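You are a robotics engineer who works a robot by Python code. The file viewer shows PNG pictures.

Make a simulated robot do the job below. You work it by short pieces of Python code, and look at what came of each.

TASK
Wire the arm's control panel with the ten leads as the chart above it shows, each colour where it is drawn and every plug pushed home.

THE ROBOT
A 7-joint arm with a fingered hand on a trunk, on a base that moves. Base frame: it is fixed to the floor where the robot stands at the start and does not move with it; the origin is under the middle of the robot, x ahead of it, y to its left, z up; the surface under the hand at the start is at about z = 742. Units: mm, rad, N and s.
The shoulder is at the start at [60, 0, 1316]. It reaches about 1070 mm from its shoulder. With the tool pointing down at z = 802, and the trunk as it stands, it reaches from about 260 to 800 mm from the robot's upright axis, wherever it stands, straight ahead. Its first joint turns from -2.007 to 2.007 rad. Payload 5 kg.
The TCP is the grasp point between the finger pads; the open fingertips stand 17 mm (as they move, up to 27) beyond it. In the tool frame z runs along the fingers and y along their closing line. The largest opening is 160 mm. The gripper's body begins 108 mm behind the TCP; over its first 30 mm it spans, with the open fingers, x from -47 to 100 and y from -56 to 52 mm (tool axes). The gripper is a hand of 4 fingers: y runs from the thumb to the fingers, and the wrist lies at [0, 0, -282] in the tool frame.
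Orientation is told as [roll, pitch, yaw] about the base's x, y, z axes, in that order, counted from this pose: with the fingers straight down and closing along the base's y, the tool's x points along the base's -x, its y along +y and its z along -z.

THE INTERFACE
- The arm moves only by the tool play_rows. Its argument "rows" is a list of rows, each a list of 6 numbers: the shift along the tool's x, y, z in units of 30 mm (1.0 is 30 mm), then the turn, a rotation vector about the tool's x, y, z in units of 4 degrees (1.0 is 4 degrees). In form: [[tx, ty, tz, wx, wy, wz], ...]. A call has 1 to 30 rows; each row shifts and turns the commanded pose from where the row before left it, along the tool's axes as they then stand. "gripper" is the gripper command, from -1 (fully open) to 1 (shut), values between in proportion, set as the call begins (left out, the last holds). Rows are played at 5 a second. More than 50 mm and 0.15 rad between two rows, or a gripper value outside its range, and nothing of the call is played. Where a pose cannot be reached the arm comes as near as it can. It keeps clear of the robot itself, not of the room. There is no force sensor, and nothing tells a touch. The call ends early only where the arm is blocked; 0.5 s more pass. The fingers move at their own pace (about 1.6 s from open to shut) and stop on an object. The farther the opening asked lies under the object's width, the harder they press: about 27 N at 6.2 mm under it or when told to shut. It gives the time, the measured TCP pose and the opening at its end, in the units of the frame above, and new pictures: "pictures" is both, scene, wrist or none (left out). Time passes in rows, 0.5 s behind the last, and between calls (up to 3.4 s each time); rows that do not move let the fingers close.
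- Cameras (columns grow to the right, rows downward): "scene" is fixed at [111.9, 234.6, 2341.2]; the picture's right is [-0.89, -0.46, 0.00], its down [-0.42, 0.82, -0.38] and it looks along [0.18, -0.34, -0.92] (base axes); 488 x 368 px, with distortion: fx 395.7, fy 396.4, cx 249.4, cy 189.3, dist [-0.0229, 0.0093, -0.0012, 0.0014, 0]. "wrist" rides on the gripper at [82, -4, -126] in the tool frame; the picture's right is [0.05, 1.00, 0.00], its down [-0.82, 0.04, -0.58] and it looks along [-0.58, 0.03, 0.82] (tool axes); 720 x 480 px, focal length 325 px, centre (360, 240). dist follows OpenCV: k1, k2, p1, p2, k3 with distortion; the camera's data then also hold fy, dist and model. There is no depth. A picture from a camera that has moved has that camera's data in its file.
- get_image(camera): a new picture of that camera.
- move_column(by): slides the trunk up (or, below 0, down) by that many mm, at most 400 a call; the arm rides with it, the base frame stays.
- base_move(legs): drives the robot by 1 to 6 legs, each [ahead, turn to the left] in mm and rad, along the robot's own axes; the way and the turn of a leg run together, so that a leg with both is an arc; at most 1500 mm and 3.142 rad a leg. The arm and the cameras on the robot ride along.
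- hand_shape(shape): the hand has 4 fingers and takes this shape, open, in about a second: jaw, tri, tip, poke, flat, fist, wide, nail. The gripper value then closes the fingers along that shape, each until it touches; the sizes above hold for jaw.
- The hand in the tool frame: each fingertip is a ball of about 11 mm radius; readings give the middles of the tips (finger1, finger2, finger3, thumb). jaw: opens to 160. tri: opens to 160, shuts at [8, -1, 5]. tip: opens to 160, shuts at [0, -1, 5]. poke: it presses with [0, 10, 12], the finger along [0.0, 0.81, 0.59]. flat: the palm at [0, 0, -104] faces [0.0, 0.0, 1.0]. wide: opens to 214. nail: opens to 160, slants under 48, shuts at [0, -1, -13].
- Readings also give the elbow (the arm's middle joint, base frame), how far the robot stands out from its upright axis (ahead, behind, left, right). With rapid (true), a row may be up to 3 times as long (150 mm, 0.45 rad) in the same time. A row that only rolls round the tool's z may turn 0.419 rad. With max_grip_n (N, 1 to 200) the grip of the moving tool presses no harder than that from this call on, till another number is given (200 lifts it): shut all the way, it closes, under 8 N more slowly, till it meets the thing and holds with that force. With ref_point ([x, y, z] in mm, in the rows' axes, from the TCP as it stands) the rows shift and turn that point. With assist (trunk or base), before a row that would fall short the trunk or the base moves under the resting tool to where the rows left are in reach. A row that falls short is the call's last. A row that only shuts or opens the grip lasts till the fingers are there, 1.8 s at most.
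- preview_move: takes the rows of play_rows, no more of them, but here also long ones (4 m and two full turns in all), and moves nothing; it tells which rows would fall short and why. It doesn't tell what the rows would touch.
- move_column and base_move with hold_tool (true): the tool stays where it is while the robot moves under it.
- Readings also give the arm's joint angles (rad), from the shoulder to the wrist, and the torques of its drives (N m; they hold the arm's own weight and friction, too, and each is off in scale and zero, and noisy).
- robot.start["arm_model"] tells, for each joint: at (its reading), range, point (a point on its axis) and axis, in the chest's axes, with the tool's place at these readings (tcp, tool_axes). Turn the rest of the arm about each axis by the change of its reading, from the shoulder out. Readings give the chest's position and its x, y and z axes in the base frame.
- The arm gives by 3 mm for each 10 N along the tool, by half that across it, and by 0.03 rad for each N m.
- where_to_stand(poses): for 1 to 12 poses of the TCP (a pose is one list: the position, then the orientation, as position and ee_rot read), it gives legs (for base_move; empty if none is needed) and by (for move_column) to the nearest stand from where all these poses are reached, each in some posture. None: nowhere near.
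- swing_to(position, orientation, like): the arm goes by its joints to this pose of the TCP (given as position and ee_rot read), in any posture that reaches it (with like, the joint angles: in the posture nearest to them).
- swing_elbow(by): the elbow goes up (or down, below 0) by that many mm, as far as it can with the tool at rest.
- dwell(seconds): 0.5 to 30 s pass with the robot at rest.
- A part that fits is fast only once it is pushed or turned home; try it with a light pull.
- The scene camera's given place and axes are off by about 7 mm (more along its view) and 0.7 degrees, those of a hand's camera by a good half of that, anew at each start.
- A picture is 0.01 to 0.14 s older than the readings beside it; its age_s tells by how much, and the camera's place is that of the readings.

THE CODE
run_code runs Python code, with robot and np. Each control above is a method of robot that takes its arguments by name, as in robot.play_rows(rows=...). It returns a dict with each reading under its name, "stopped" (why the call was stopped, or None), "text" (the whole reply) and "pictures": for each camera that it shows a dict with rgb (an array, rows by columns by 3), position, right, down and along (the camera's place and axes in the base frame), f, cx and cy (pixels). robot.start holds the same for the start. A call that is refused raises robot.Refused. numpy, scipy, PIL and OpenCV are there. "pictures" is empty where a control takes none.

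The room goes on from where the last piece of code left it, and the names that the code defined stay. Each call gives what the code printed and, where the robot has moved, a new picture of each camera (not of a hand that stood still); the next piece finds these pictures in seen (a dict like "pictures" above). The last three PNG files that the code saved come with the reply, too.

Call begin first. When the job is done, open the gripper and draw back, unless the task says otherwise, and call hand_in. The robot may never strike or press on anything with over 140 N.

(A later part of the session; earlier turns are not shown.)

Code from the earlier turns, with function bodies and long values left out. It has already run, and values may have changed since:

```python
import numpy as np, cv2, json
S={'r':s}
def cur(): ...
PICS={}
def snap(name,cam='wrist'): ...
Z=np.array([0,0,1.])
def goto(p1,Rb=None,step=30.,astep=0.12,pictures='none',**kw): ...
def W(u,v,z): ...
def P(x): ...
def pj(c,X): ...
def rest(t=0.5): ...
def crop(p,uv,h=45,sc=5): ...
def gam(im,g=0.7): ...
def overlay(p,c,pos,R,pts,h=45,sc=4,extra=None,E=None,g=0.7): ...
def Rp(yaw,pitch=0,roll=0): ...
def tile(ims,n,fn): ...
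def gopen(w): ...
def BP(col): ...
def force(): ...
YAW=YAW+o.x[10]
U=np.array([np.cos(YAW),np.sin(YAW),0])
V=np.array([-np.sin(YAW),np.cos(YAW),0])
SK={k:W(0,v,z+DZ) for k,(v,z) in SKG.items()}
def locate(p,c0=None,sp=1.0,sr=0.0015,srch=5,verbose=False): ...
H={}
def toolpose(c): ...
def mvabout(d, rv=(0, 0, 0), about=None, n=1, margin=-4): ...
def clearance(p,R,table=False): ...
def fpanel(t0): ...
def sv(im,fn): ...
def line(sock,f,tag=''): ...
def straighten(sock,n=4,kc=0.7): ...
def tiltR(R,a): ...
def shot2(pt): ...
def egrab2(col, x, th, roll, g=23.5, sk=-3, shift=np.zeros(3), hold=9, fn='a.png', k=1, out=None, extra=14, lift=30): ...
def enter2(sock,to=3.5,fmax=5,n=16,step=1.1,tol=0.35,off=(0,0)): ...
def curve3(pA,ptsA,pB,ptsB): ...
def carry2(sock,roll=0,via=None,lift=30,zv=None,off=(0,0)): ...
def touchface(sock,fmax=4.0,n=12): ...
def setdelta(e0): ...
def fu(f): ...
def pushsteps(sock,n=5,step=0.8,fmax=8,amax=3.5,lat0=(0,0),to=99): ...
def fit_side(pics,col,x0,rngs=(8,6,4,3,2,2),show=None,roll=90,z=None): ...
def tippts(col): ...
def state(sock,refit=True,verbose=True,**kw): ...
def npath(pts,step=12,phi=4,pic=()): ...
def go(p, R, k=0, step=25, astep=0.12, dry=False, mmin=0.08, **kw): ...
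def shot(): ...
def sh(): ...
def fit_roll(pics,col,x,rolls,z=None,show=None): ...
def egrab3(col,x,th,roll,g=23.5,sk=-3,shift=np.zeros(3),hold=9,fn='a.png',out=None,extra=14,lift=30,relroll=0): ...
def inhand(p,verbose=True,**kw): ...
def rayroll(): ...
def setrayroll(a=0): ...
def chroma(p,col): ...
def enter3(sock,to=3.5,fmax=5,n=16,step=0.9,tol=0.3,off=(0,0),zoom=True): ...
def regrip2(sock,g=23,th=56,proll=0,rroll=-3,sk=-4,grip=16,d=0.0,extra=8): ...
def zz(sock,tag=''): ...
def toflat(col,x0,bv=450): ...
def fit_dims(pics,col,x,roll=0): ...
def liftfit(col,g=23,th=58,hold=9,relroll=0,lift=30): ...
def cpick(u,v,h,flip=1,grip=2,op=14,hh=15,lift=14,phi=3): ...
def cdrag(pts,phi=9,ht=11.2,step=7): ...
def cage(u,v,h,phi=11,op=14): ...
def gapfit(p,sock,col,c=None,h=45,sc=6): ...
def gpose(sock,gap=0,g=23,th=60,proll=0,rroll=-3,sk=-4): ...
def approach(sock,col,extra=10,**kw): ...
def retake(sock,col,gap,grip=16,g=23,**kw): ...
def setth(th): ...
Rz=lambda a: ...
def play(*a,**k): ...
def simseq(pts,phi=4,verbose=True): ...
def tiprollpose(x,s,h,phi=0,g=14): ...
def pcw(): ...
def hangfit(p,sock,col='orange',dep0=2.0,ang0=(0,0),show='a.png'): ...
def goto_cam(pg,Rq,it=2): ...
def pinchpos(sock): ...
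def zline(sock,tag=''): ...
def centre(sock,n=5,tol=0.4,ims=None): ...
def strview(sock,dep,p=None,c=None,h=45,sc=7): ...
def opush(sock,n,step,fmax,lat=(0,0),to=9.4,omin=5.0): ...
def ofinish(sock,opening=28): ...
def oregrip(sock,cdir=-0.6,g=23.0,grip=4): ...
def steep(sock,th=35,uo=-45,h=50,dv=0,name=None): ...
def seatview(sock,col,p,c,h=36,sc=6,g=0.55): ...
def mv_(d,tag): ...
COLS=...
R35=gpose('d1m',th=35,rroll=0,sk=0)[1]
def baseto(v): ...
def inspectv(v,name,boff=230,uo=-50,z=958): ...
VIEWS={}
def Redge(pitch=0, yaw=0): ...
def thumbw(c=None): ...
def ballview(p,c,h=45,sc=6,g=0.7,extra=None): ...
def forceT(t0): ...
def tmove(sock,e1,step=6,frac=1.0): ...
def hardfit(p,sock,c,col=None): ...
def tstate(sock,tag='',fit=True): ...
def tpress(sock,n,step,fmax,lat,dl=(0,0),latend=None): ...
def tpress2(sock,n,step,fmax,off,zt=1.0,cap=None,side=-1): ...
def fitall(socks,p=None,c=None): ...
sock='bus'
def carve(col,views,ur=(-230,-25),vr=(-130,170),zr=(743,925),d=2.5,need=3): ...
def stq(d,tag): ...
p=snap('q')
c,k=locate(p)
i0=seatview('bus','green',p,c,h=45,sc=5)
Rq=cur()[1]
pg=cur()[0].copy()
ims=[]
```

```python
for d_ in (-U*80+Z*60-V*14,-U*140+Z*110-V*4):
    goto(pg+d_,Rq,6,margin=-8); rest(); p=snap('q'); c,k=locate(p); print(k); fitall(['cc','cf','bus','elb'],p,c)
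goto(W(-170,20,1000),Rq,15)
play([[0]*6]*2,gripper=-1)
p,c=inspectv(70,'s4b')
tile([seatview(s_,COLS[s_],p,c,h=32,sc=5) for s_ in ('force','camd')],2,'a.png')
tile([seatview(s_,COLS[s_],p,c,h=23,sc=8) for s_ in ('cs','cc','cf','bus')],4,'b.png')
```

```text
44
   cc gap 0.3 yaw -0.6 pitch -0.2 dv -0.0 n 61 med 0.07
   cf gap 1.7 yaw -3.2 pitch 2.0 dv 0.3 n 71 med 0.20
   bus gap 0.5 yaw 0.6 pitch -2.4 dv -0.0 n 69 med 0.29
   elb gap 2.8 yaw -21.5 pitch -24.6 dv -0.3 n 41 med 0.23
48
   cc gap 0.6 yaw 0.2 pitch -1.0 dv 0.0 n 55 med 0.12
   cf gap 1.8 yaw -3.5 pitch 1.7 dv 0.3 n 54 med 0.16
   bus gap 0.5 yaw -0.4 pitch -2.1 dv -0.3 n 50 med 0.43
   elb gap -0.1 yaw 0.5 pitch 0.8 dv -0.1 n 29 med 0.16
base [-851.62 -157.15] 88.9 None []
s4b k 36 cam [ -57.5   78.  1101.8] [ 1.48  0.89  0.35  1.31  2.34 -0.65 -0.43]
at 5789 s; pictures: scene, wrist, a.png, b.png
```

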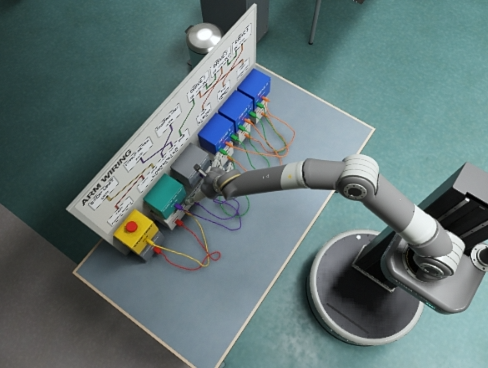

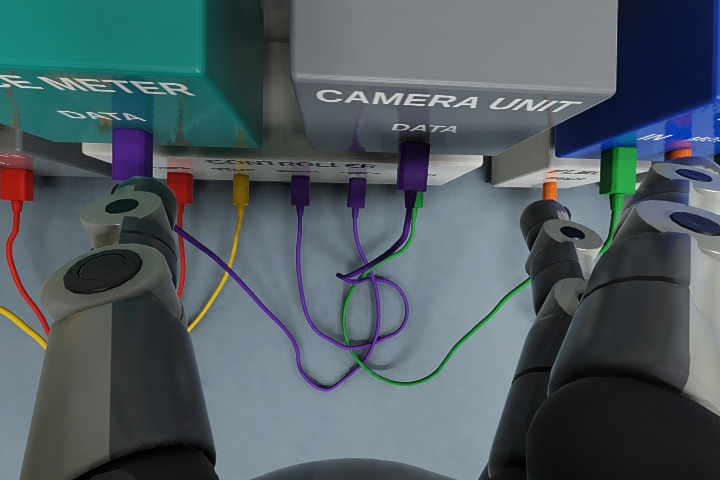

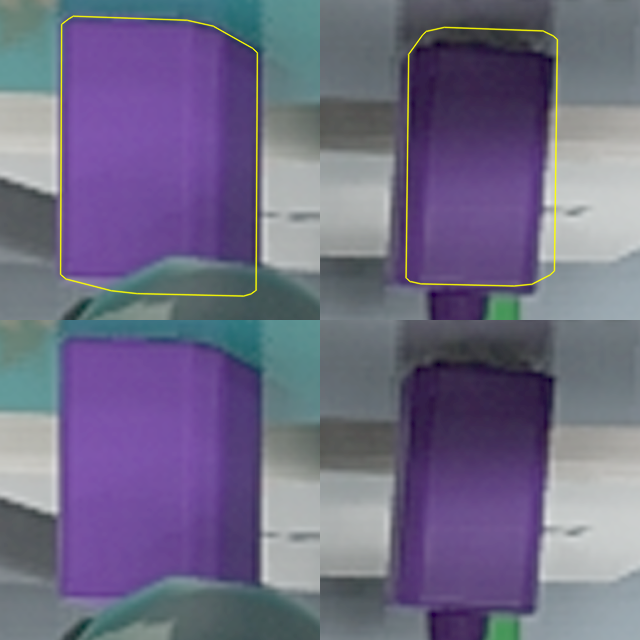

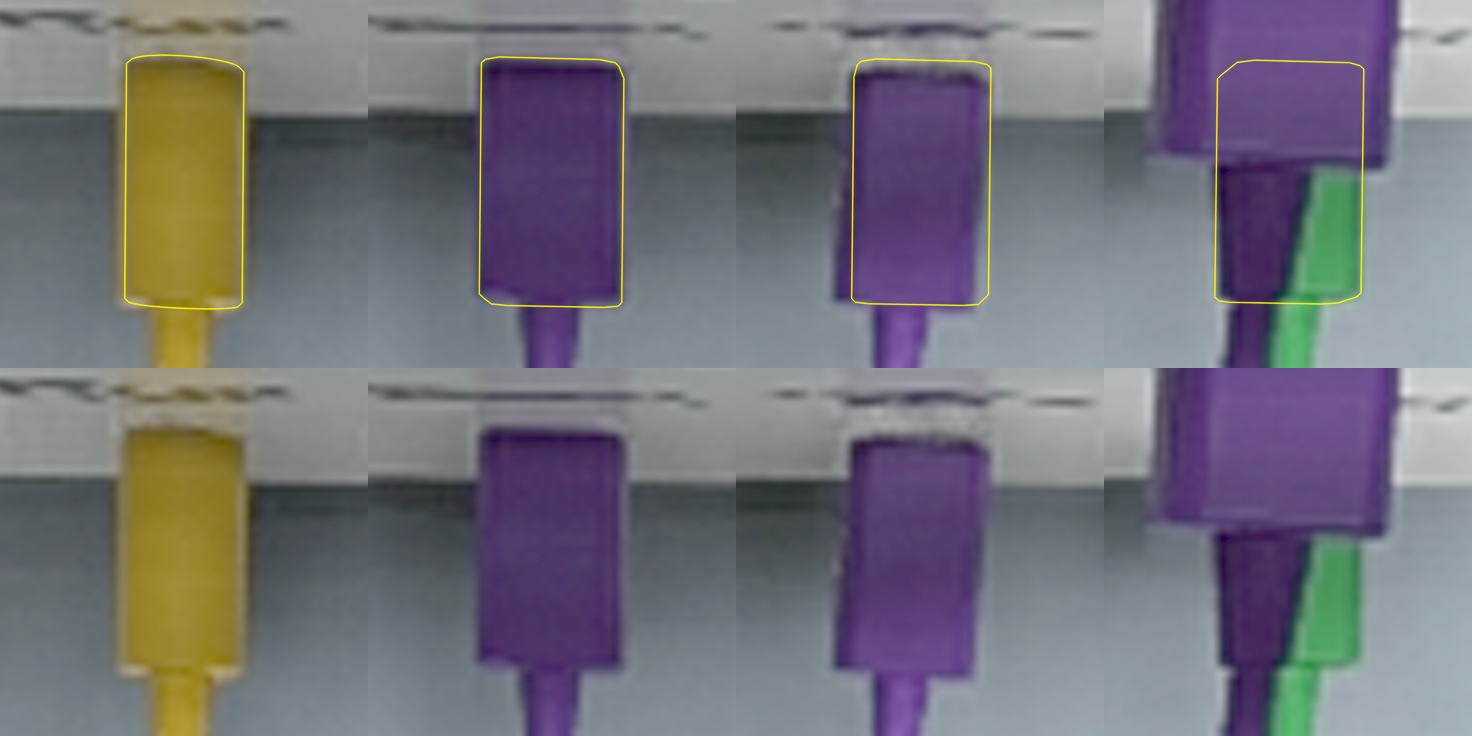

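```python
sock='cf'
pg,Rq,Rm,fr=gpose('cf',gap=1.3,g=37.5,th=60)
go(W(-130,70,1000),R35,step=20); go(W(-220,60,1000),Rq,step=20); baseto(-215)
for nm,tg in (('c1',W(-200,20,940)),('c2',W(-200,95,930)),('c3',W(-190,58,900))):
    goto(tg,Rq,15); rest(); p=snap(nm); c,k=locate(p); VIEWS[nm]=(p,c); print(nm,k); fitall(['cc','cf','bus','camd','d1i'],p,c)
carve('purple',['s4b','c1','c2','c3'],need=3); print(np.round(S['r']['joint angles'],2))
```

```text
base [-851.85 -216.49] 88.7 None []
c1 46
   cc gap 0.6 yaw 0.1 pitch -1.1 dv 0.1 n 43 med 0.14
   cf gap 2.1 yaw -3.7 pitch 0.4 dv 0.2 n 37 med 0.18
   bus gap 0.7 yaw -0.4 pitch -3.1 dv -0.1 n 45 med 0.29
   camd gap 2.1 yaw -3.1 pitch 4.1 dv 0.1 n 65 med 0.29
   d1i gap 0.5 yaw 0.6 pitch 1.6 dv 0.1 n 53 med 0.14
c2 49
   cc gap 0.8 yaw -0.6 pitch -2.6 dv -0.2 n 43 med 0.07
   cf gap 2.2 yaw -4.7 pitch -0.3 dv -0.1 n 39 med 0.21
   bus gap 0.7 yaw -1.3 pitch -2.6 dv -0.1 n 42 med 0.26
   camd gap 2.6 yaw -3.1 pitch 3.8 dv 0.4 n 45 med 0.21
   d1i gap 0.5 yaw -1.3 pitch 0.3 dv -0.1 n 53 med 0.12
c3 49
   cc gap 0.6 yaw -0.3 pitch -1.2 dv -0.1 n 49 med 0.13
   cf gap 2.1 yaw -3.8 pitch 0.3 dv 0.2 n 38 med 0.10
   bus gap 0.5 yaw -0.8 pitch -2.0 dv 0.0 n 37 med 0.12
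   camd gap -0.0 yaw 0.0 pitch 0.0 dv 0.0 n 0 med 9.00
   d1i gap 1.1 yaw -2.2 pitch -0.4 dv -0.0 n 13 med 0.20
purple z 923.0 [(-221, 78), (-62, -120), (-58, -122), (-38, 36)]
purple z 910.5 [(-38, 33), (-38, -130), (-32, -130)]
purple z 898.0 [(-90, 52), (-84, 50), (-48, 34)]
purple z 885.5 [(-86, 55), (-73, 49)]
purple z 873.0 [(-210, 58), (-81, 58)]
purple z 860.5 [(-87, 65), (-72, 57), (-72, 166)]
purple z 848.0 [(-90, 71), (-88, 158), (-77, 165), (-66, 58)]
purple z 835.5 [(-86, 160), (-91, 72), (-58, 105), (-56, 59)]
purple z 823.0 [(-112, 145), (-97, 155), (-93, 70), (-45, 59), (-46, 107)]
purple z 810.5 [(-141, 35), (-110, 148), (-96, 65), (-43, 108), (-38, 59)]
purple z 798.0 [(-190, 64), (-132, 35), (-122, 142), (-120, 108), (-53, 109), (-96, 60), (-95, 50), (-88, 52), (-74, 55), (-40, 58)]
purple z 785.5 [(-187, 55), (-133, 136), (-142, 102), (-71, 110), (-125, 33), (-98, 56), (-51, 55)]
purple z 773.0 [(-184, 44), (-172, 35), (-159, 32), (-165, 120), (-97, 109), (-146, 130), (-113, 40), (-140, 5), (-59, 52)]
purple z 760.5 [(-209, 106), (-198, 112), (-135, 34), (-164, 122), (-178, 48), (-178, 59), (-147, 94), (-142, 0), (-130, 2), (-91, 112), (-93, 48), (-90, 40), (-62, 50), (-62, 115), (-32, 56)]
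purple z 748.0 [(-202, 93), (-142, 26), (-134, 105), (-124, 108), (-112, 110), (-55, 50), (-55, 55), (-36, 54)]
[ 1.02  0.82  0.02  1.94  1.18 -0.93  1.36]
at 5801 s; pictures: scene, wrist
```

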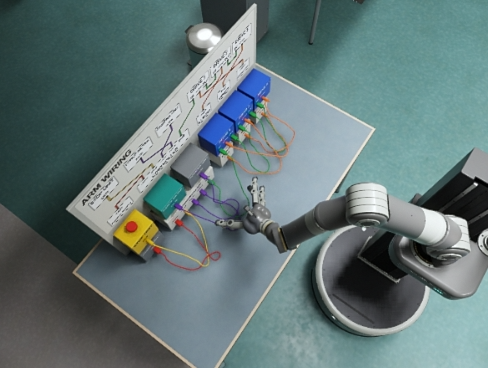

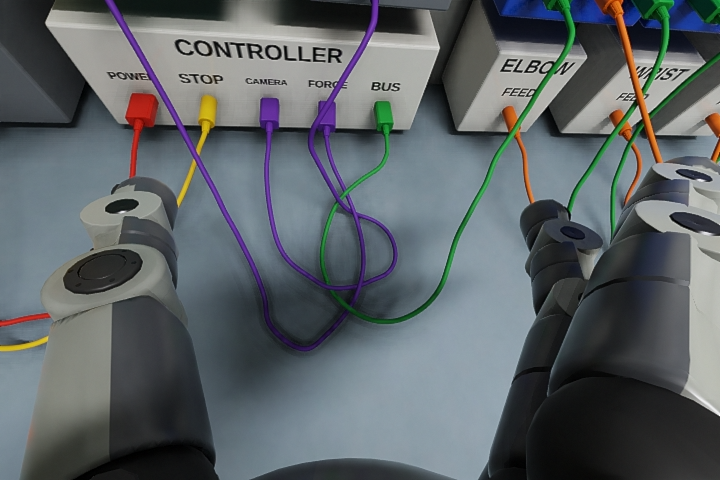

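```python
play([[0]*6]*2,gripper=gopen(46),max_grip_n=3)
print(P(pg).round(1))
ims=[]
goto(W(-135,64,852),Rq,10); rest(); H['t0']=force()[1]; ims.append(snap('q')['rgb'])
goto(W(-95,64,836),Rq,6); rest(); ims.append(snap('q')['rgb']); print(fpanel(H['t0']))
tile(ims,2,'a.png')
```

```text
[-42.8  57.  790. ]
[ 0.   0.4 -2. ]
at 5809 s; pictures: scene, wrist, a.png
```

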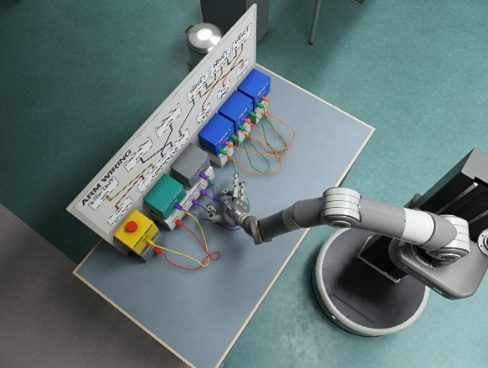

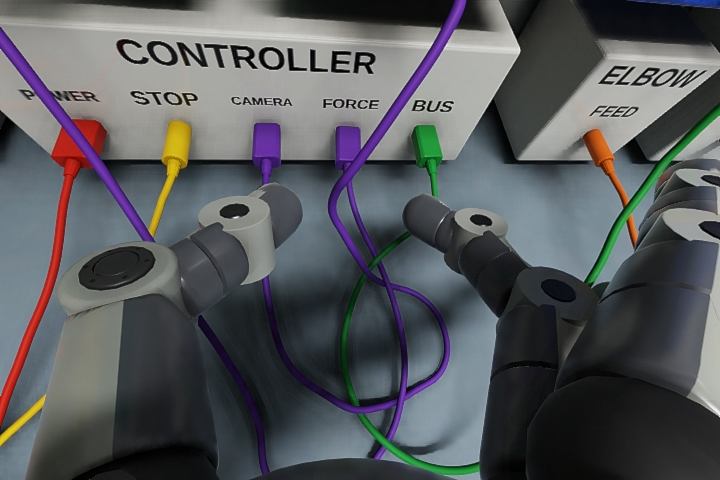

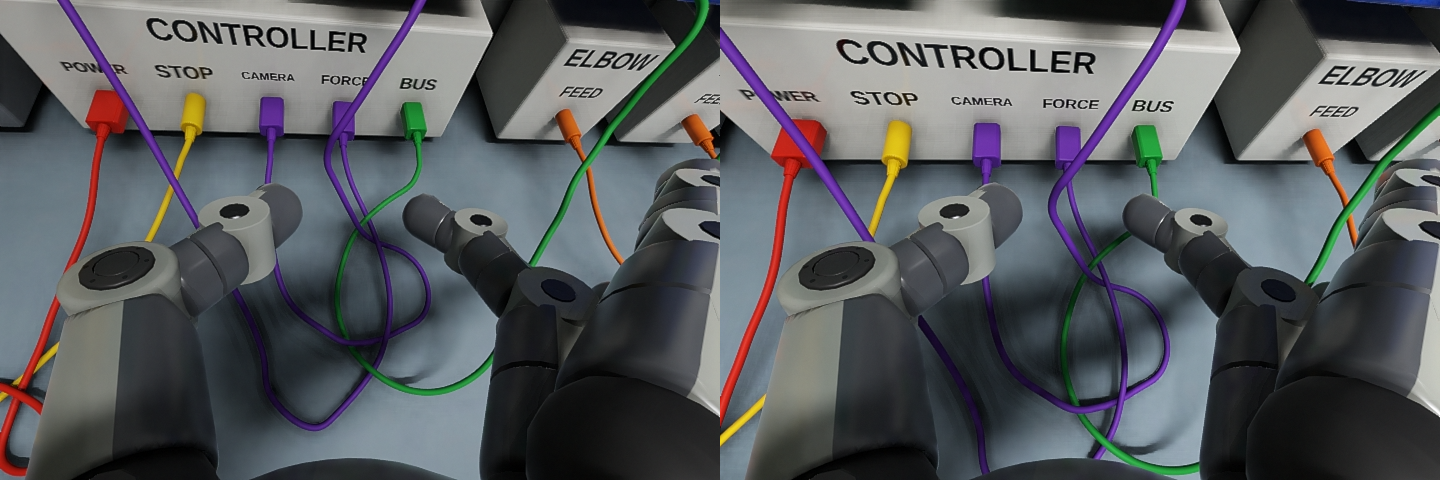

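```python
ims=[]
goto(W(-70,61,830),Rq,6); play([[0]*6]*2,gripper=gopen(18)); rest(); ims.append(snap('q')['rgb']); print(fpanel(H['t0']))
def pstate(sock,tag='',h=45,sc=5):
    p=snap('ps'); c,k=locate(p); tp,tR=toolpose(c); ft=np.array(S['r']['fingertips']); mid=tp+tR@((ft[1]+ft[3])/2+[0,0.5,0]); e=P(mid)-P(SK[sock]); H['te']=e; H['tc']=c
    f=fpanel(H['t0']); col=COLS[sock]; y,inf=hardfit(p,sock,c); H['ty']=y
    print(tag,'mid',e.round(1),'o %.1f'%S['r']['opening'],'F',f,'fu',fu(f),'k',k,'| gap %.1f yaw %.1f pitch %.1f dv %.1f n %d med %.2f'%(-y[0],np.degrees(y[1]),np.degrees(y[2]),y[3],inf['n'],inf['med']))
    return e,f,overlay(p,c,SK[sock],Rp(YAW),BP(col),h=h,sc=sc,g=0.7)
def pmove(e1,step=4,margin=-6):
    d=np.array(e1,float)-H['te']; goto(cur()[0]+U*d[0]+V*d[1]+Z*d[2],cur()[1],step,0.05,margin=margin); rest()
pstate(sock); pmove((-46,2.6,20)); e,f,im=pstate(sock); ims.append(PICS['ps']['rgb'])
tile(ims,2,'a.png')
```

```text
[-0.1 -0.2 -2.8]
 mid [-67.6   6.3  39.5] o 17.4 F [-0.1 -0.2 -2.8] fu -3.5 k 52 | gap 1.9 yaw -4.0 pitch -0.7 dv 0.2 n 77 med 0.09
 mid [-46.2   2.7  20.5] o 17.4 F [ 1.1  0.1 -4.4] fu -4.2 k 44 | gap 1.9 yaw -3.9 pitch -1.5 dv 0.2 n 90 med 0.12
at 5815 s; pictures: scene, wrist, a.png
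```

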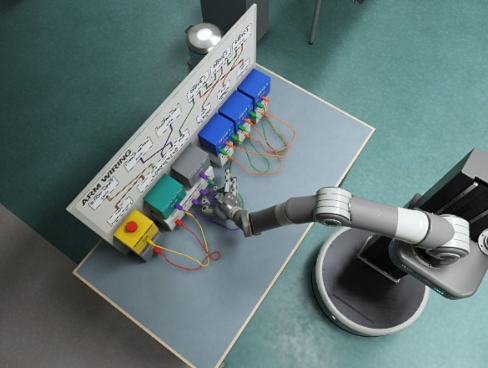

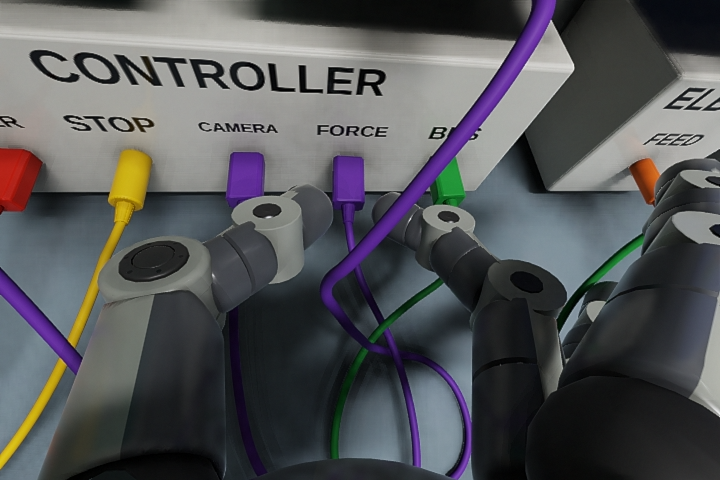

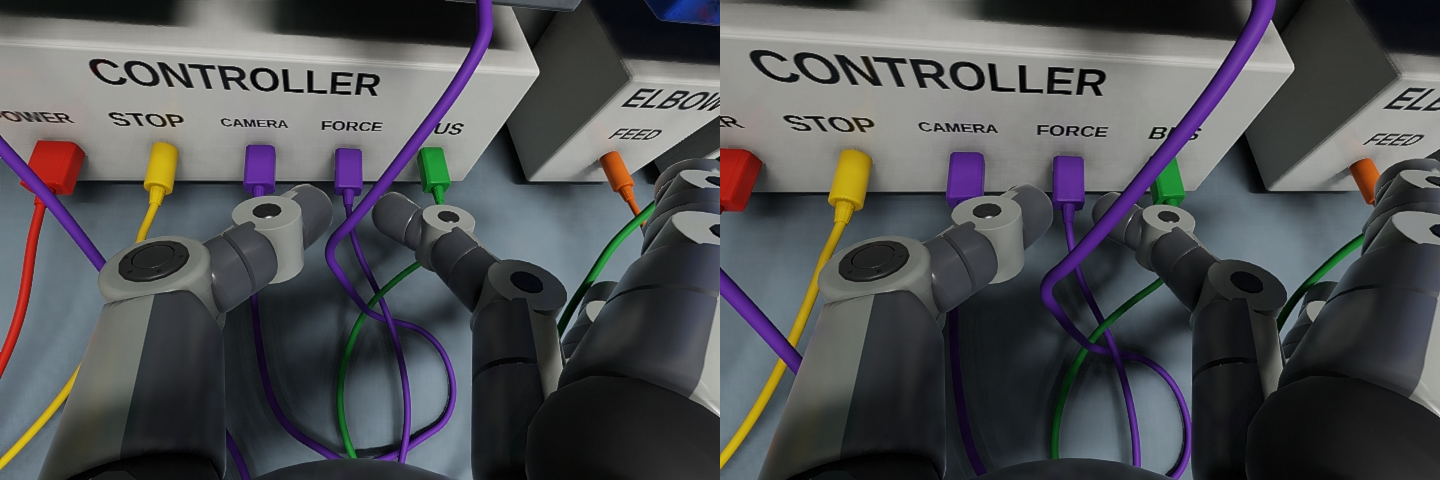

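```python
pmove((-41.5,2.8,8)); pstate(sock); pmove((-41,2.8,0.8),3); e,f,i0=pstate(sock)
H['t0']=(force()[1]+(rest(),force()[1])[1])/2
play([[0]*6]*3,gripper=1,max_grip_n=4,margin=-6); rest(); e,f,i1=pstate(sock,'closed'); print(S['r']['fingertips'])
tile([i0,i1],2,'a.png')
```

```text
mid [-41.2   3.2   7.6] o 17.4 F [ 0.2  0.2 -4.3] fu -5.0 k 36 | gap 1.9 yaw -3.9 pitch -1.1 dv 0.2 n 98 med 0.18
 mid [-40.4   2.5   1.2] o 17.4 F [ 0.9  0.3 -4.6] fu -4.6 k 34 | gap 1.9 yaw -3.8 pitch -0.6 dv 0.2 n 102 med 0.15
closed mid [-39.6   2.2   0.6] o 0.3 F [-0.7  0.2  0.6] fu 0.0 k 34 | gap 1.9 yaw -3.3 pitch -0.4 dv 0.1 n 85 med 0.10
[[29.9, 105.6, -1.3], [0.1, 11.8, 7.0], [-30.3, 108.3, -3.2], [0.3, -13.1, 4.9]]
at 5821 s; pictures: scene, wrist, a.png
```

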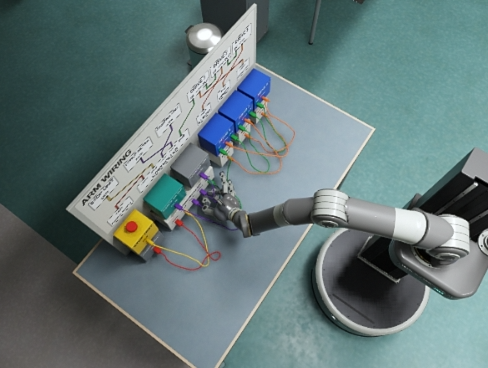

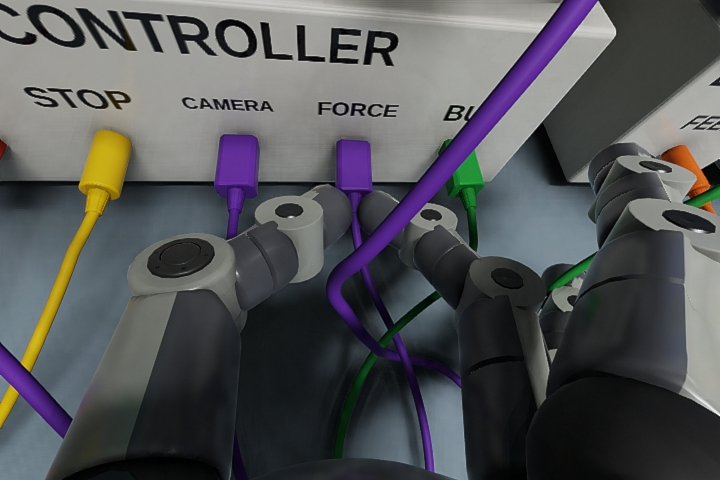

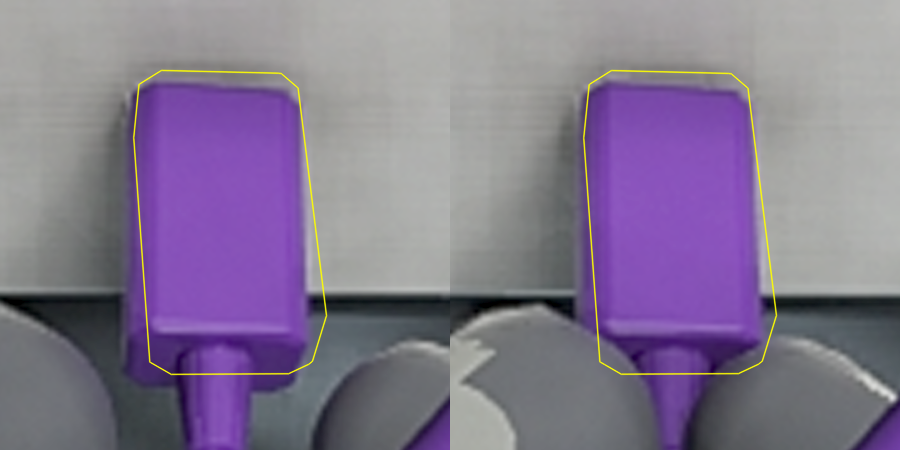

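```python
play([[0]*6]*2,gripper=1,max_grip_n=12,margin=-6); rest(); pstate(sock,'grip')
def spush(sock,n,step,fmax,zt=0.4):
    ims=[]
    for i in range(n):
        u0_=H['te'][0]; l=np.clip(np.array([0.6,0.4])*(np.array([H.get('vt',0.),zt])-H['te'][1:]),-.8,.8)
        goto(cur()[0]+U*step+V*l[0]+Z*l[1],cur()[1],3,0.05,margin=-6); rest()
        e,f,im=pstate(sock,'push',h=40,sc=5); ims.append(im)
        if fu(f)<-fmax or S['r']['opening']>6 or e[0]-u0_>4: break
    tile(ims[-4:],len(ims[-4:]),'a.png')
H['vt']=0.; spush(sock,9,1.1,12)
```

```text
grip mid [-40.4   2.5   0.4] o 0.3 F [0.8 0.  0.4] fu 1.3 k 34 | gap 3.6 yaw -4.3 pitch -19.9 dv 0.3 n 82 med 0.23
push mid [-40.2   1.9   0.3] o 0.3 F [-0.9  0.5  0.3] fu -0.5 k 34 | gap 1.9 yaw -2.6 pitch -0.7 dv -0.0 n 84 med 0.09
push mid [-40.    2.    0.1] o 0.3 F [-2.6  0.4  0.3] fu -2.2 k 34 | gap 3.8 yaw -4.0 pitch -20.8 dv 0.2 n 80 med 0.22
push mid [-39.8   1.    0.4] o 0.3 F [-4.4  1.3 -0.4] fu -4.9 k 34 | gap 1.7 yaw -1.1 pitch 0.8 dv -0.2 n 82 med 0.11
push mid [-39.5   0.7  -0.3] o 0.3 F [-6.3  1.2 -0.2] fu -6.5 k 33 | gap 1.7 yaw -0.8 pitch 1.8 dv -0.2 n 83 med 0.09
push mid [-39.    1.   -0.2] o 0.3 F [-10.    0.6   0.8] fu -9.0 k 34 | gap 1.4 yaw -1.5 pitch 0.7 dv -0.2 n 83 med 0.12
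push mid [-38.6   0.4  -0.1] o 0.3 F [-8.5  1.4 -0.5] fu -9.1 k 33 | gap 1.0 yaw -0.6 pitch 0.9 dv -0.4 n 81 med 0.11
push mid [-38.5   0.3  -0.1] o 0.3 F [-11.1   1.2   0.6] fu -10.4 k 33 | gap 0.9 yaw -0.5 pitch 1.1 dv -0.4 n 82 med 0.10
push mid [-38.1   0.3  -0.3] o 0.8 F [-12.9   2.4  -0.2] fu -13.1 k 33 | gap 0.9 yaw -0.3 pitch 1.4 dv -0.4 n 82 med 0.11
at 5830 s; pictures: scene, wrist, a.png
```

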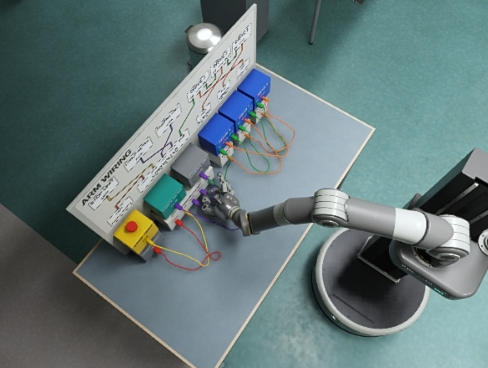

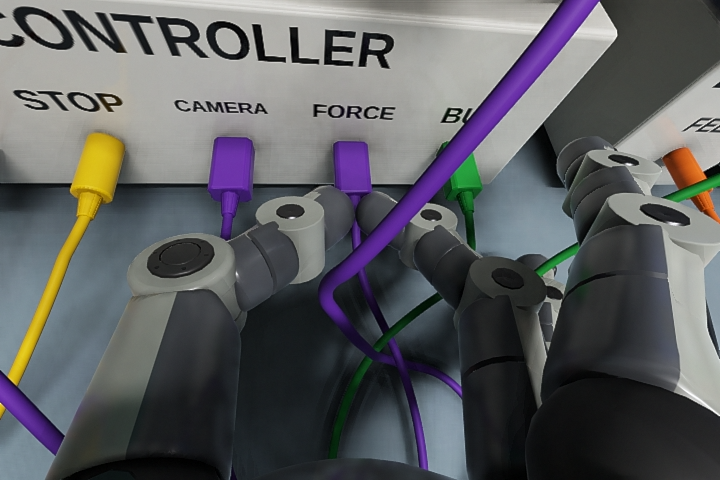

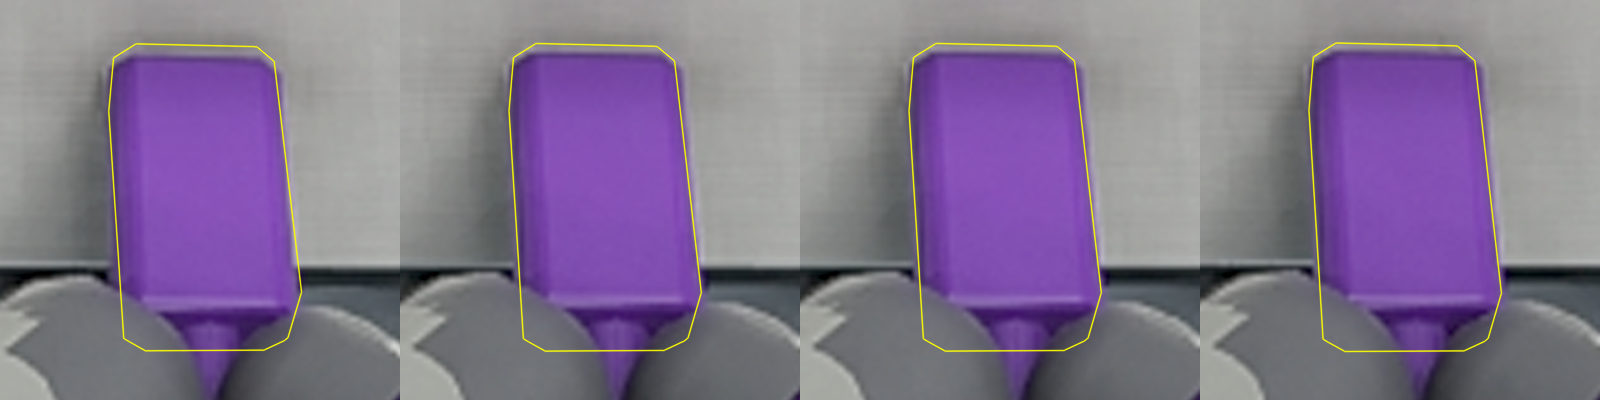

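```python
play([[0]*6]*2,gripper=1,max_grip_n=16,margin=-6)
H['vt']=0.4; spush(sock,6,0.9,19,zt=1.2); fitall(['cc'],PICS['ps'],H['tc'])
```

```text
push mid [-38.    0.2   0.6] o 0.8 F [-12.9   2.4  -0.6] fu -13.6 k 33 | gap 0.5 yaw -0.0 pitch 1.3 dv -0.4 n 80 med 0.10
push mid [-37.8   0.4   1.1] o 0.8 F [-16.2   1.4   0.3] fu -15.8 k 34 | gap 0.4 yaw -0.2 pitch 0.7 dv -0.4 n 80 med 0.09
push mid [-37.6   0.7   0.8] o 0.9 F [-19.7   0.3   2. ] fu -17.3 k 34 | gap 0.4 yaw -0.2 pitch 1.9 dv -0.4 n 80 med 0.07
push mid [-37.5   0.6   1.1] o 0.9 F [-19.2   0.9   0.3] fu -18.8 k 35 | gap 0.3 yaw -0.1 pitch 1.3 dv -0.4 n 79 med 0.08
push mid [-37.3   0.3   1.2] o 1.1 F [-21.8   1.3   0.4] fu -21.3 k 35 | gap 0.2 yaw 0.0 pitch 1.3 dv -0.4 n 78 med 0.08
   cc gap 0.5 yaw -0.1 pitch -2.9 dv -0.2 n 109 med 0.25
at 5835 s; pictures: scene, wrist, a.png
```

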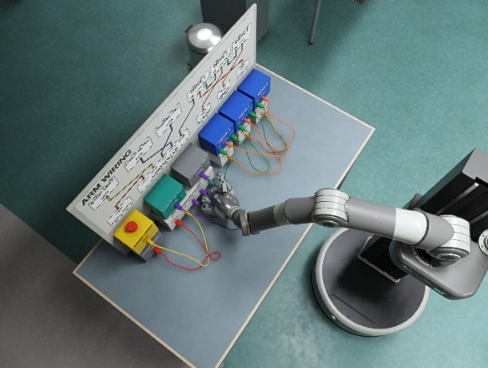

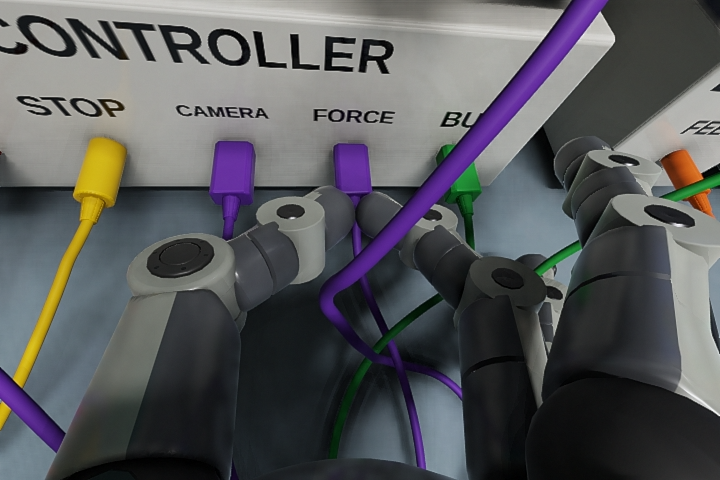

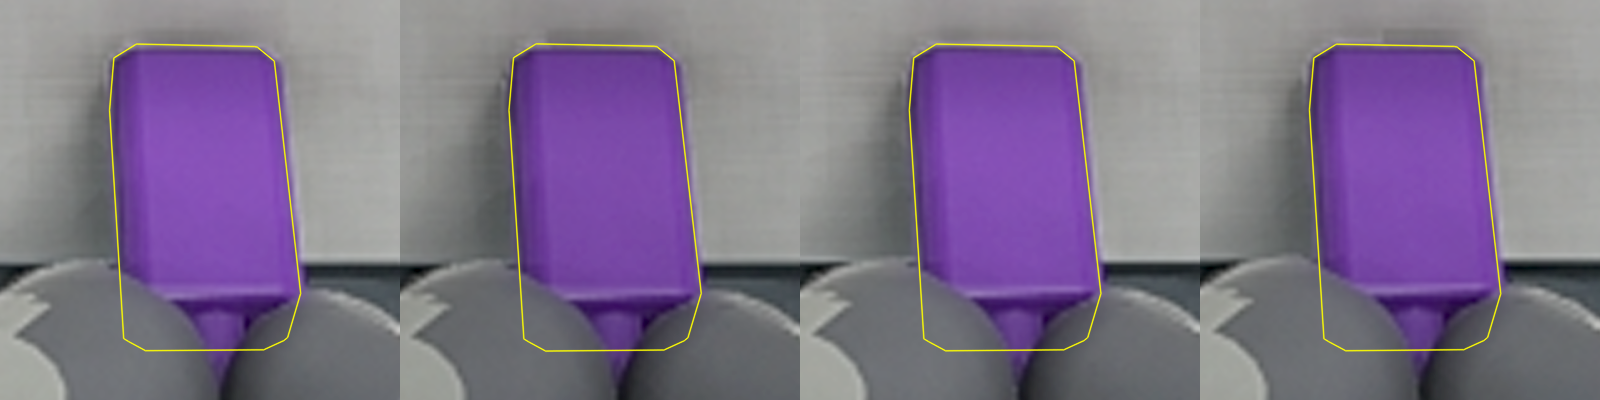

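```python
def sease(sock):
    for i in range(6):
        f=fpanel(H['t0'])
        if fu(f)>-5: break
        goto(cur()[0]+U*max(0.3*fu(f),-5),cur()[1],3,0.05,margin=-6); rest(); pstate(sock,'ease')
sease(sock)
play([[0]*6]*2,gripper=gopen(17),margin=-6); rest(); e,f,i0=pstate(sock,'open')
pmove((-44,0.5,9)); pstate(sock); pmove((-48,2,21)); e,f,i1=pstate(sock); pmove((-66,6,39),6); e,f,i2=pstate(sock); fitall(['cc','bus'],PICS['ps'],H['tc'])
tile([i0,i1,i2],3,'a.png')
```

```text
ease mid [-37.8  -0.1   1.6] o 1.1 F [-11.7   2.1   0.3] fu -11.3 k 34 | gap 0.2 yaw 0.1 pitch 0.6 dv -0.5 n 79 med 0.10
ease mid [-38.2  -0.4   1.8] o 0.9 F [-6.3  2.1  0.8] fu -5.3 k 34 | gap 0.2 yaw 0.4 pitch 0.5 dv -0.5 n 80 med 0.11
ease mid [-38.9  -0.7   2.6] o 0.3 F [-3.7  2.5  1.3] fu -2.1 k 34 | gap 0.2 yaw 0.5 pitch -0.3 dv -0.5 n 80 med 0.11
open mid [-37.6  -2.    2.6] o 17.9 F [-0.3 -0.2  0.3] fu 0.1 k 34 | gap 0.3 yaw 0.1 pitch -1.3 dv -0.5 n 101 med 0.13
 mid [-44.3   0.5   9.1] o 17.9 F [-1.6 -0.   1. ] fu -0.4 k 38 | gap 0.3 yaw -0.1 pitch -1.2 dv -0.5 n 95 med 0.12
 mid [-47.6   1.7  21.3] o 17.9 F [-1.1 -0.2  0.9] fu -0.0 k 44 | gap 0.4 yaw -0.2 pitch -1.4 dv -0.5 n 88 med 0.13
 mid [-65.7   6.6  38.4] o 17.9 F [-2.  -0.4  2.6] fu 1.1 k 51 | gap 0.3 yaw -0.1 pitch -0.6 dv -0.6 n 78 med 0.14
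   cc gap 0.3 yaw -0.6 pitch -0.9 dv -0.1 n 82 med 0.13
   bus gap 0.1 yaw -0.5 pitch -0.8 dv -0.2 n 72 med 0.25
at 5846 s; pictures: scene, wrist, a.png
```

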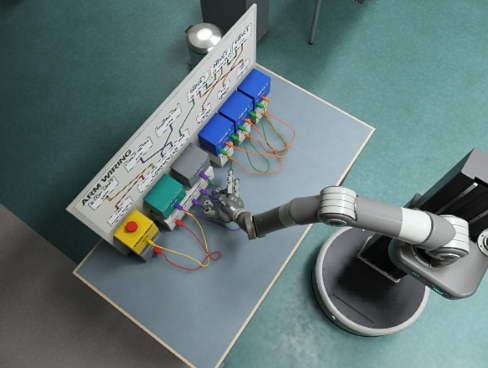

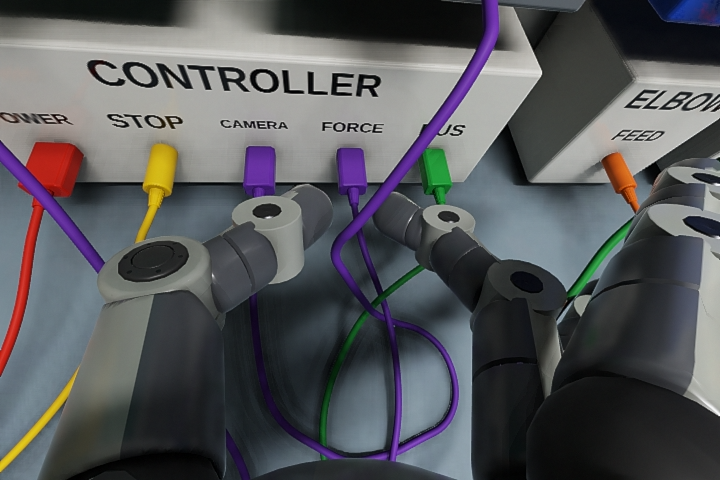

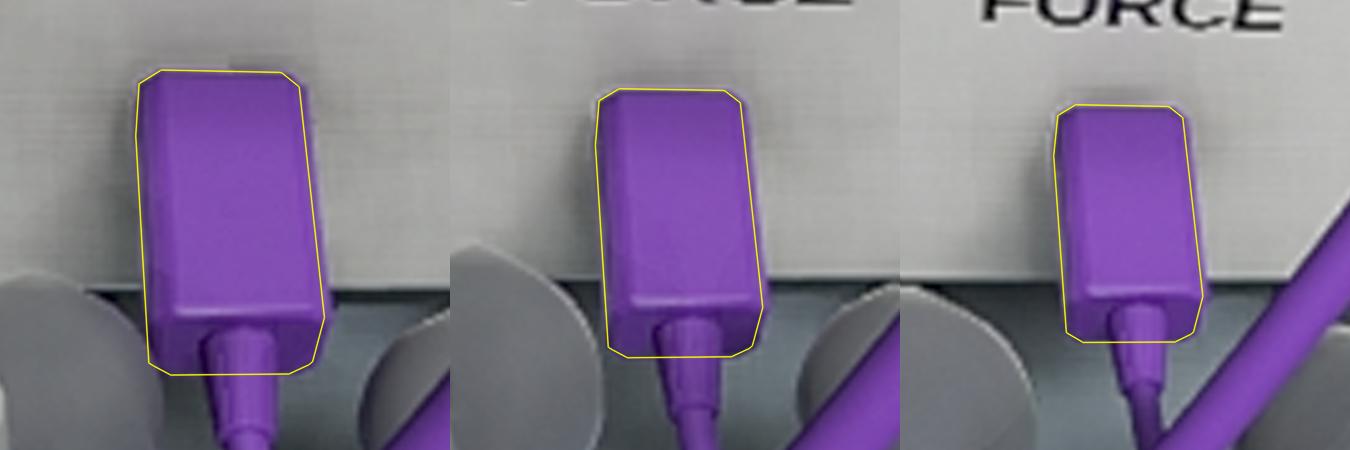

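```python
play([[0]*6]*2,gripper=gopen(44),margin=-6)
goto(W(-95,63,836),cur()[1],6); goto(W(-140,63,856),cur()[1],8); rest(); ims=[snap('q')['rgb']]
goto(W(-190,50,930),cur()[1],12)
sock='camd'; pg,Rq,Rm,fr=gpose('camd',gap=2.2,g=38,th=60,rroll=-16); print(P(pg).round(1), clearance(pg,Rq))
play([[0]*6]*2,gripper=gopen(18),max_grip_n=3)
go(pg-U*110+Z*70,Rq,step=15); goto(pg-U*30+Z*40,Rq,10); rest(); H['t0']=force()[1]
e,f,i0=pstate(sock); fitall(['d1i','force'],PICS['ps'],H['tc']); print(np.round(S['r']['joint angles'],2)); ims.append(PICS['ps']['rgb'])
tile(ims,2,'a.png'); sv(i0,'b.png')
```

```text
[-44.1  32.5 912.6] (np.float64(32.36161958677988), np.int64(18), np.int64(7))
 mid [-70.2   0.4  41.2] o 19.9 F [0. 0. 0.] fu 0.0 k 65 | gap 2.1 yaw -3.0 pitch 0.7 dv 0.1 n 74 med 0.22
   d1i gap 0.6 yaw -3.5 pitch -0.6 dv 0.2 n 50 med 0.18
   force gap -0.3 yaw -1.0 pitch 1.5 dv -0.5 n 52 med 0.05
[ 1.06  0.89 -0.05  1.59  1.42 -0.79  0.74]
at 5858 s; pictures: scene, wrist, a.png, b.png
```

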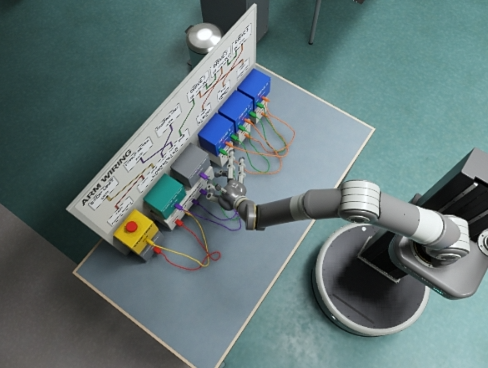

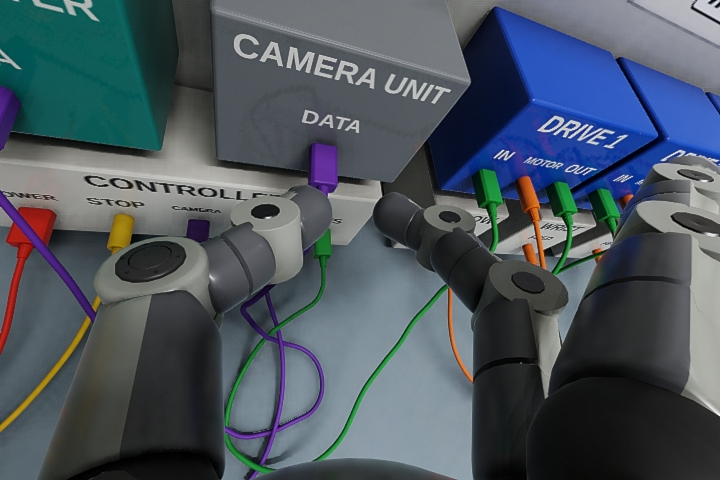

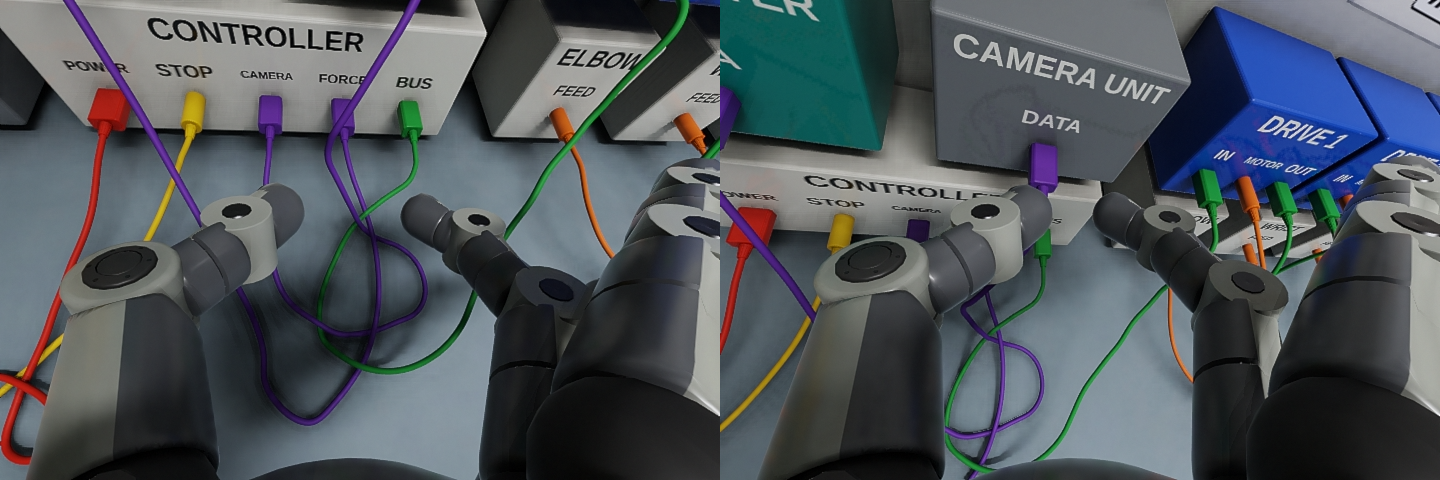

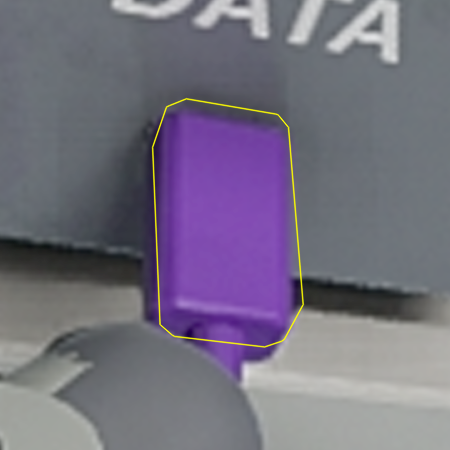

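```python
pmove((-45,4,18),6); pstate(sock); pmove((-42,2.6,7)); pstate(sock); pmove((-41.3,2.3,0),3); e,f,i0=pstate(sock)
H['t0']=(force()[1]+(rest(),force()[1])[1])/2
play([[0]*6]*3,gripper=1,max_grip_n=4,margin=-6); rest(); e,f,i1=pstate(sock,'closed'); print(S['r']['fingertips'])
tile([i0,i1],2,'a.png')
```

```text
mid [-44.7   4.2  17.8] o 19.9 F [ 4.2  0.5 -3.5] fu 0.0 k 62 | gap 2.3 yaw -4.2 pitch -0.6 dv 0.3 n 77 med 0.19
 mid [-41.5   3.4   6.8] o 19.9 F [ 5.  1. -4.] fu 0.2 k 60 | gap 2.2 yaw -3.6 pitch 0.2 dv 0.3 n 86 med 0.19
 mid [-40.7   2.4   1.1] o 19.9 F [ 4.4  0.9 -3.8] fu -0.2 k 56 | gap 2.2 yaw -3.4 pitch 0.2 dv 0.4 n 95 med 0.25
closed mid [-41.    2.8   0.1] o 1.2 F [-0.1 -0.4  1.3] fu 1.5 k 54 | gap 3.2 yaw -7.1 pitch -7.4 dv 0.4 n 83 med 0.31
[[29.9, 110.1, -2.8], [0.3, 10.6, 5.9], [-29.6, 106.4, -0.9], [0.2, -14.3, 3.8]]
at 5866 s; pictures: scene, wrist, a.png
```

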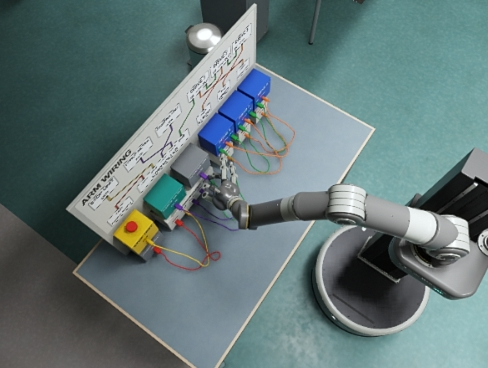

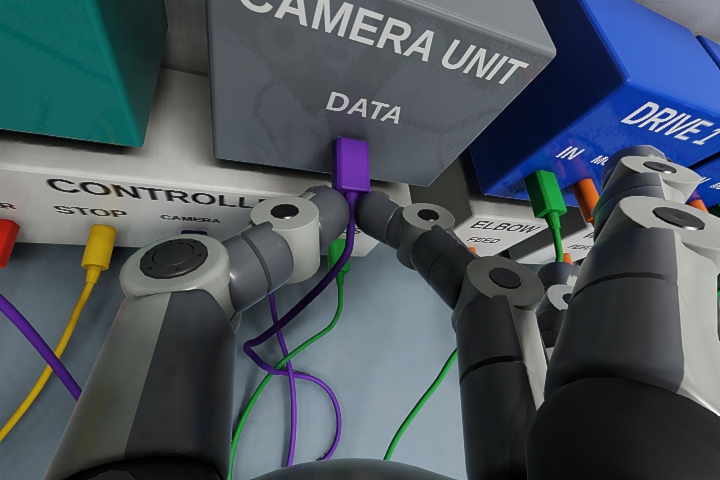

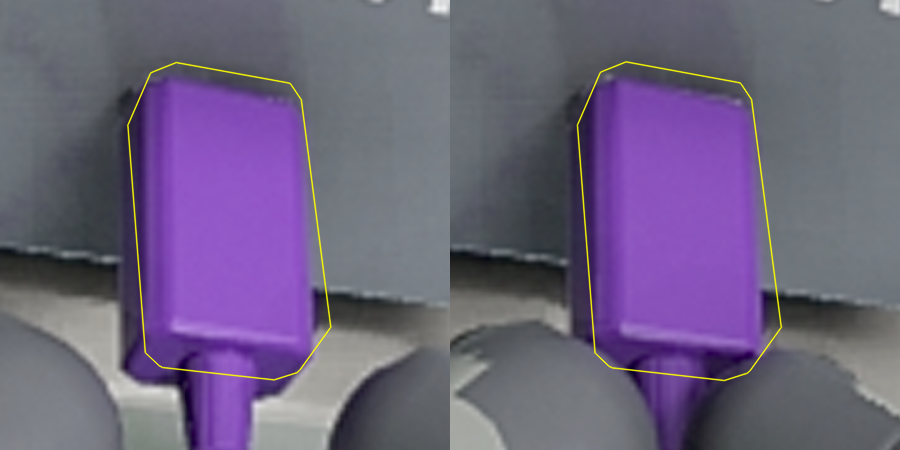

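```python
play([[0]*6]*2,gripper=1,max_grip_n=14,margin=-6); rest(); pstate(sock,'grip')
H['vt']=0.3; spush(sock,11,1.1,13,zt=0.6)
```

```text
grip mid [-41.    2.6   0.2] o 2.1 F [ 0.  -1.8  1.5] fu 1.8 k 54 | gap 2.8 yaw -5.9 pitch -4.7 dv 0.5 n 78 med 0.28
push mid [-41.    1.9   0.3] o 2.2 F [-2.8 -0.4 -0.1] fu -2.9 k 52 | gap 2.8 yaw -5.2 pitch -4.5 dv 0.3 n 74 med 0.21
push mid [-40.7   1.4   0.1] o 2.2 F [-3.4 -0.4 -0.5] fu -4.0 k 55 | gap 2.9 yaw -4.9 pitch -5.2 dv 0.2 n 80 med 0.25
push mid [-40.5   1.5   0.5] o 2.3 F [-6.5 -0.5 -0.2] fu -6.7 k 52 | gap 2.8 yaw -5.0 pitch -5.7 dv 0.2 n 71 med 0.27
push mid [-40.2   1.    0.4] o 1.9 F [-7.9 -0.3 -0.3] fu -8.3 k 52 | gap 2.7 yaw -4.4 pitch -5.7 dv 0.1 n 71 med 0.28
push mid [-39.8   0.4   0.6] o 2.3 F [-8.7  0.1 -0.1] fu -8.8 k 53 | gap 2.4 yaw -3.6 pitch -6.0 dv 0.0 n 74 med 0.28
push mid [-39.    0.6   0.5] o 2.4 F [-9.5  0.  -0.4] fu -10.0 k 53 | gap 2.0 yaw -5.0 pitch -8.8 dv 0.1 n 84 med 0.40
push mid [-38.9   0.6   0.7] o 2.4 F [-11.3  -0.2   0.3] fu -10.9 k 53 | gap 1.7 yaw -4.5 pitch -7.3 dv 0.0 n 76 med 0.29
push mid [-38.6   0.6   0.8] o 2.4 F [-13.7  -0.3   0.6] fu -13.0 k 53 | gap 1.7 yaw -5.0 pitch -8.4 dv -0.1 n 74 med 0.29
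push mid [-38.5   0.8   0.2] o 2.3 F [-16.   -1.    1.2] fu -14.6 k 49 | gap 1.9 yaw -6.8 pitch -11.2 dv 0.0 n 80 med 0.26
at 5877 s; pictures: scene, wrist, a.png
```

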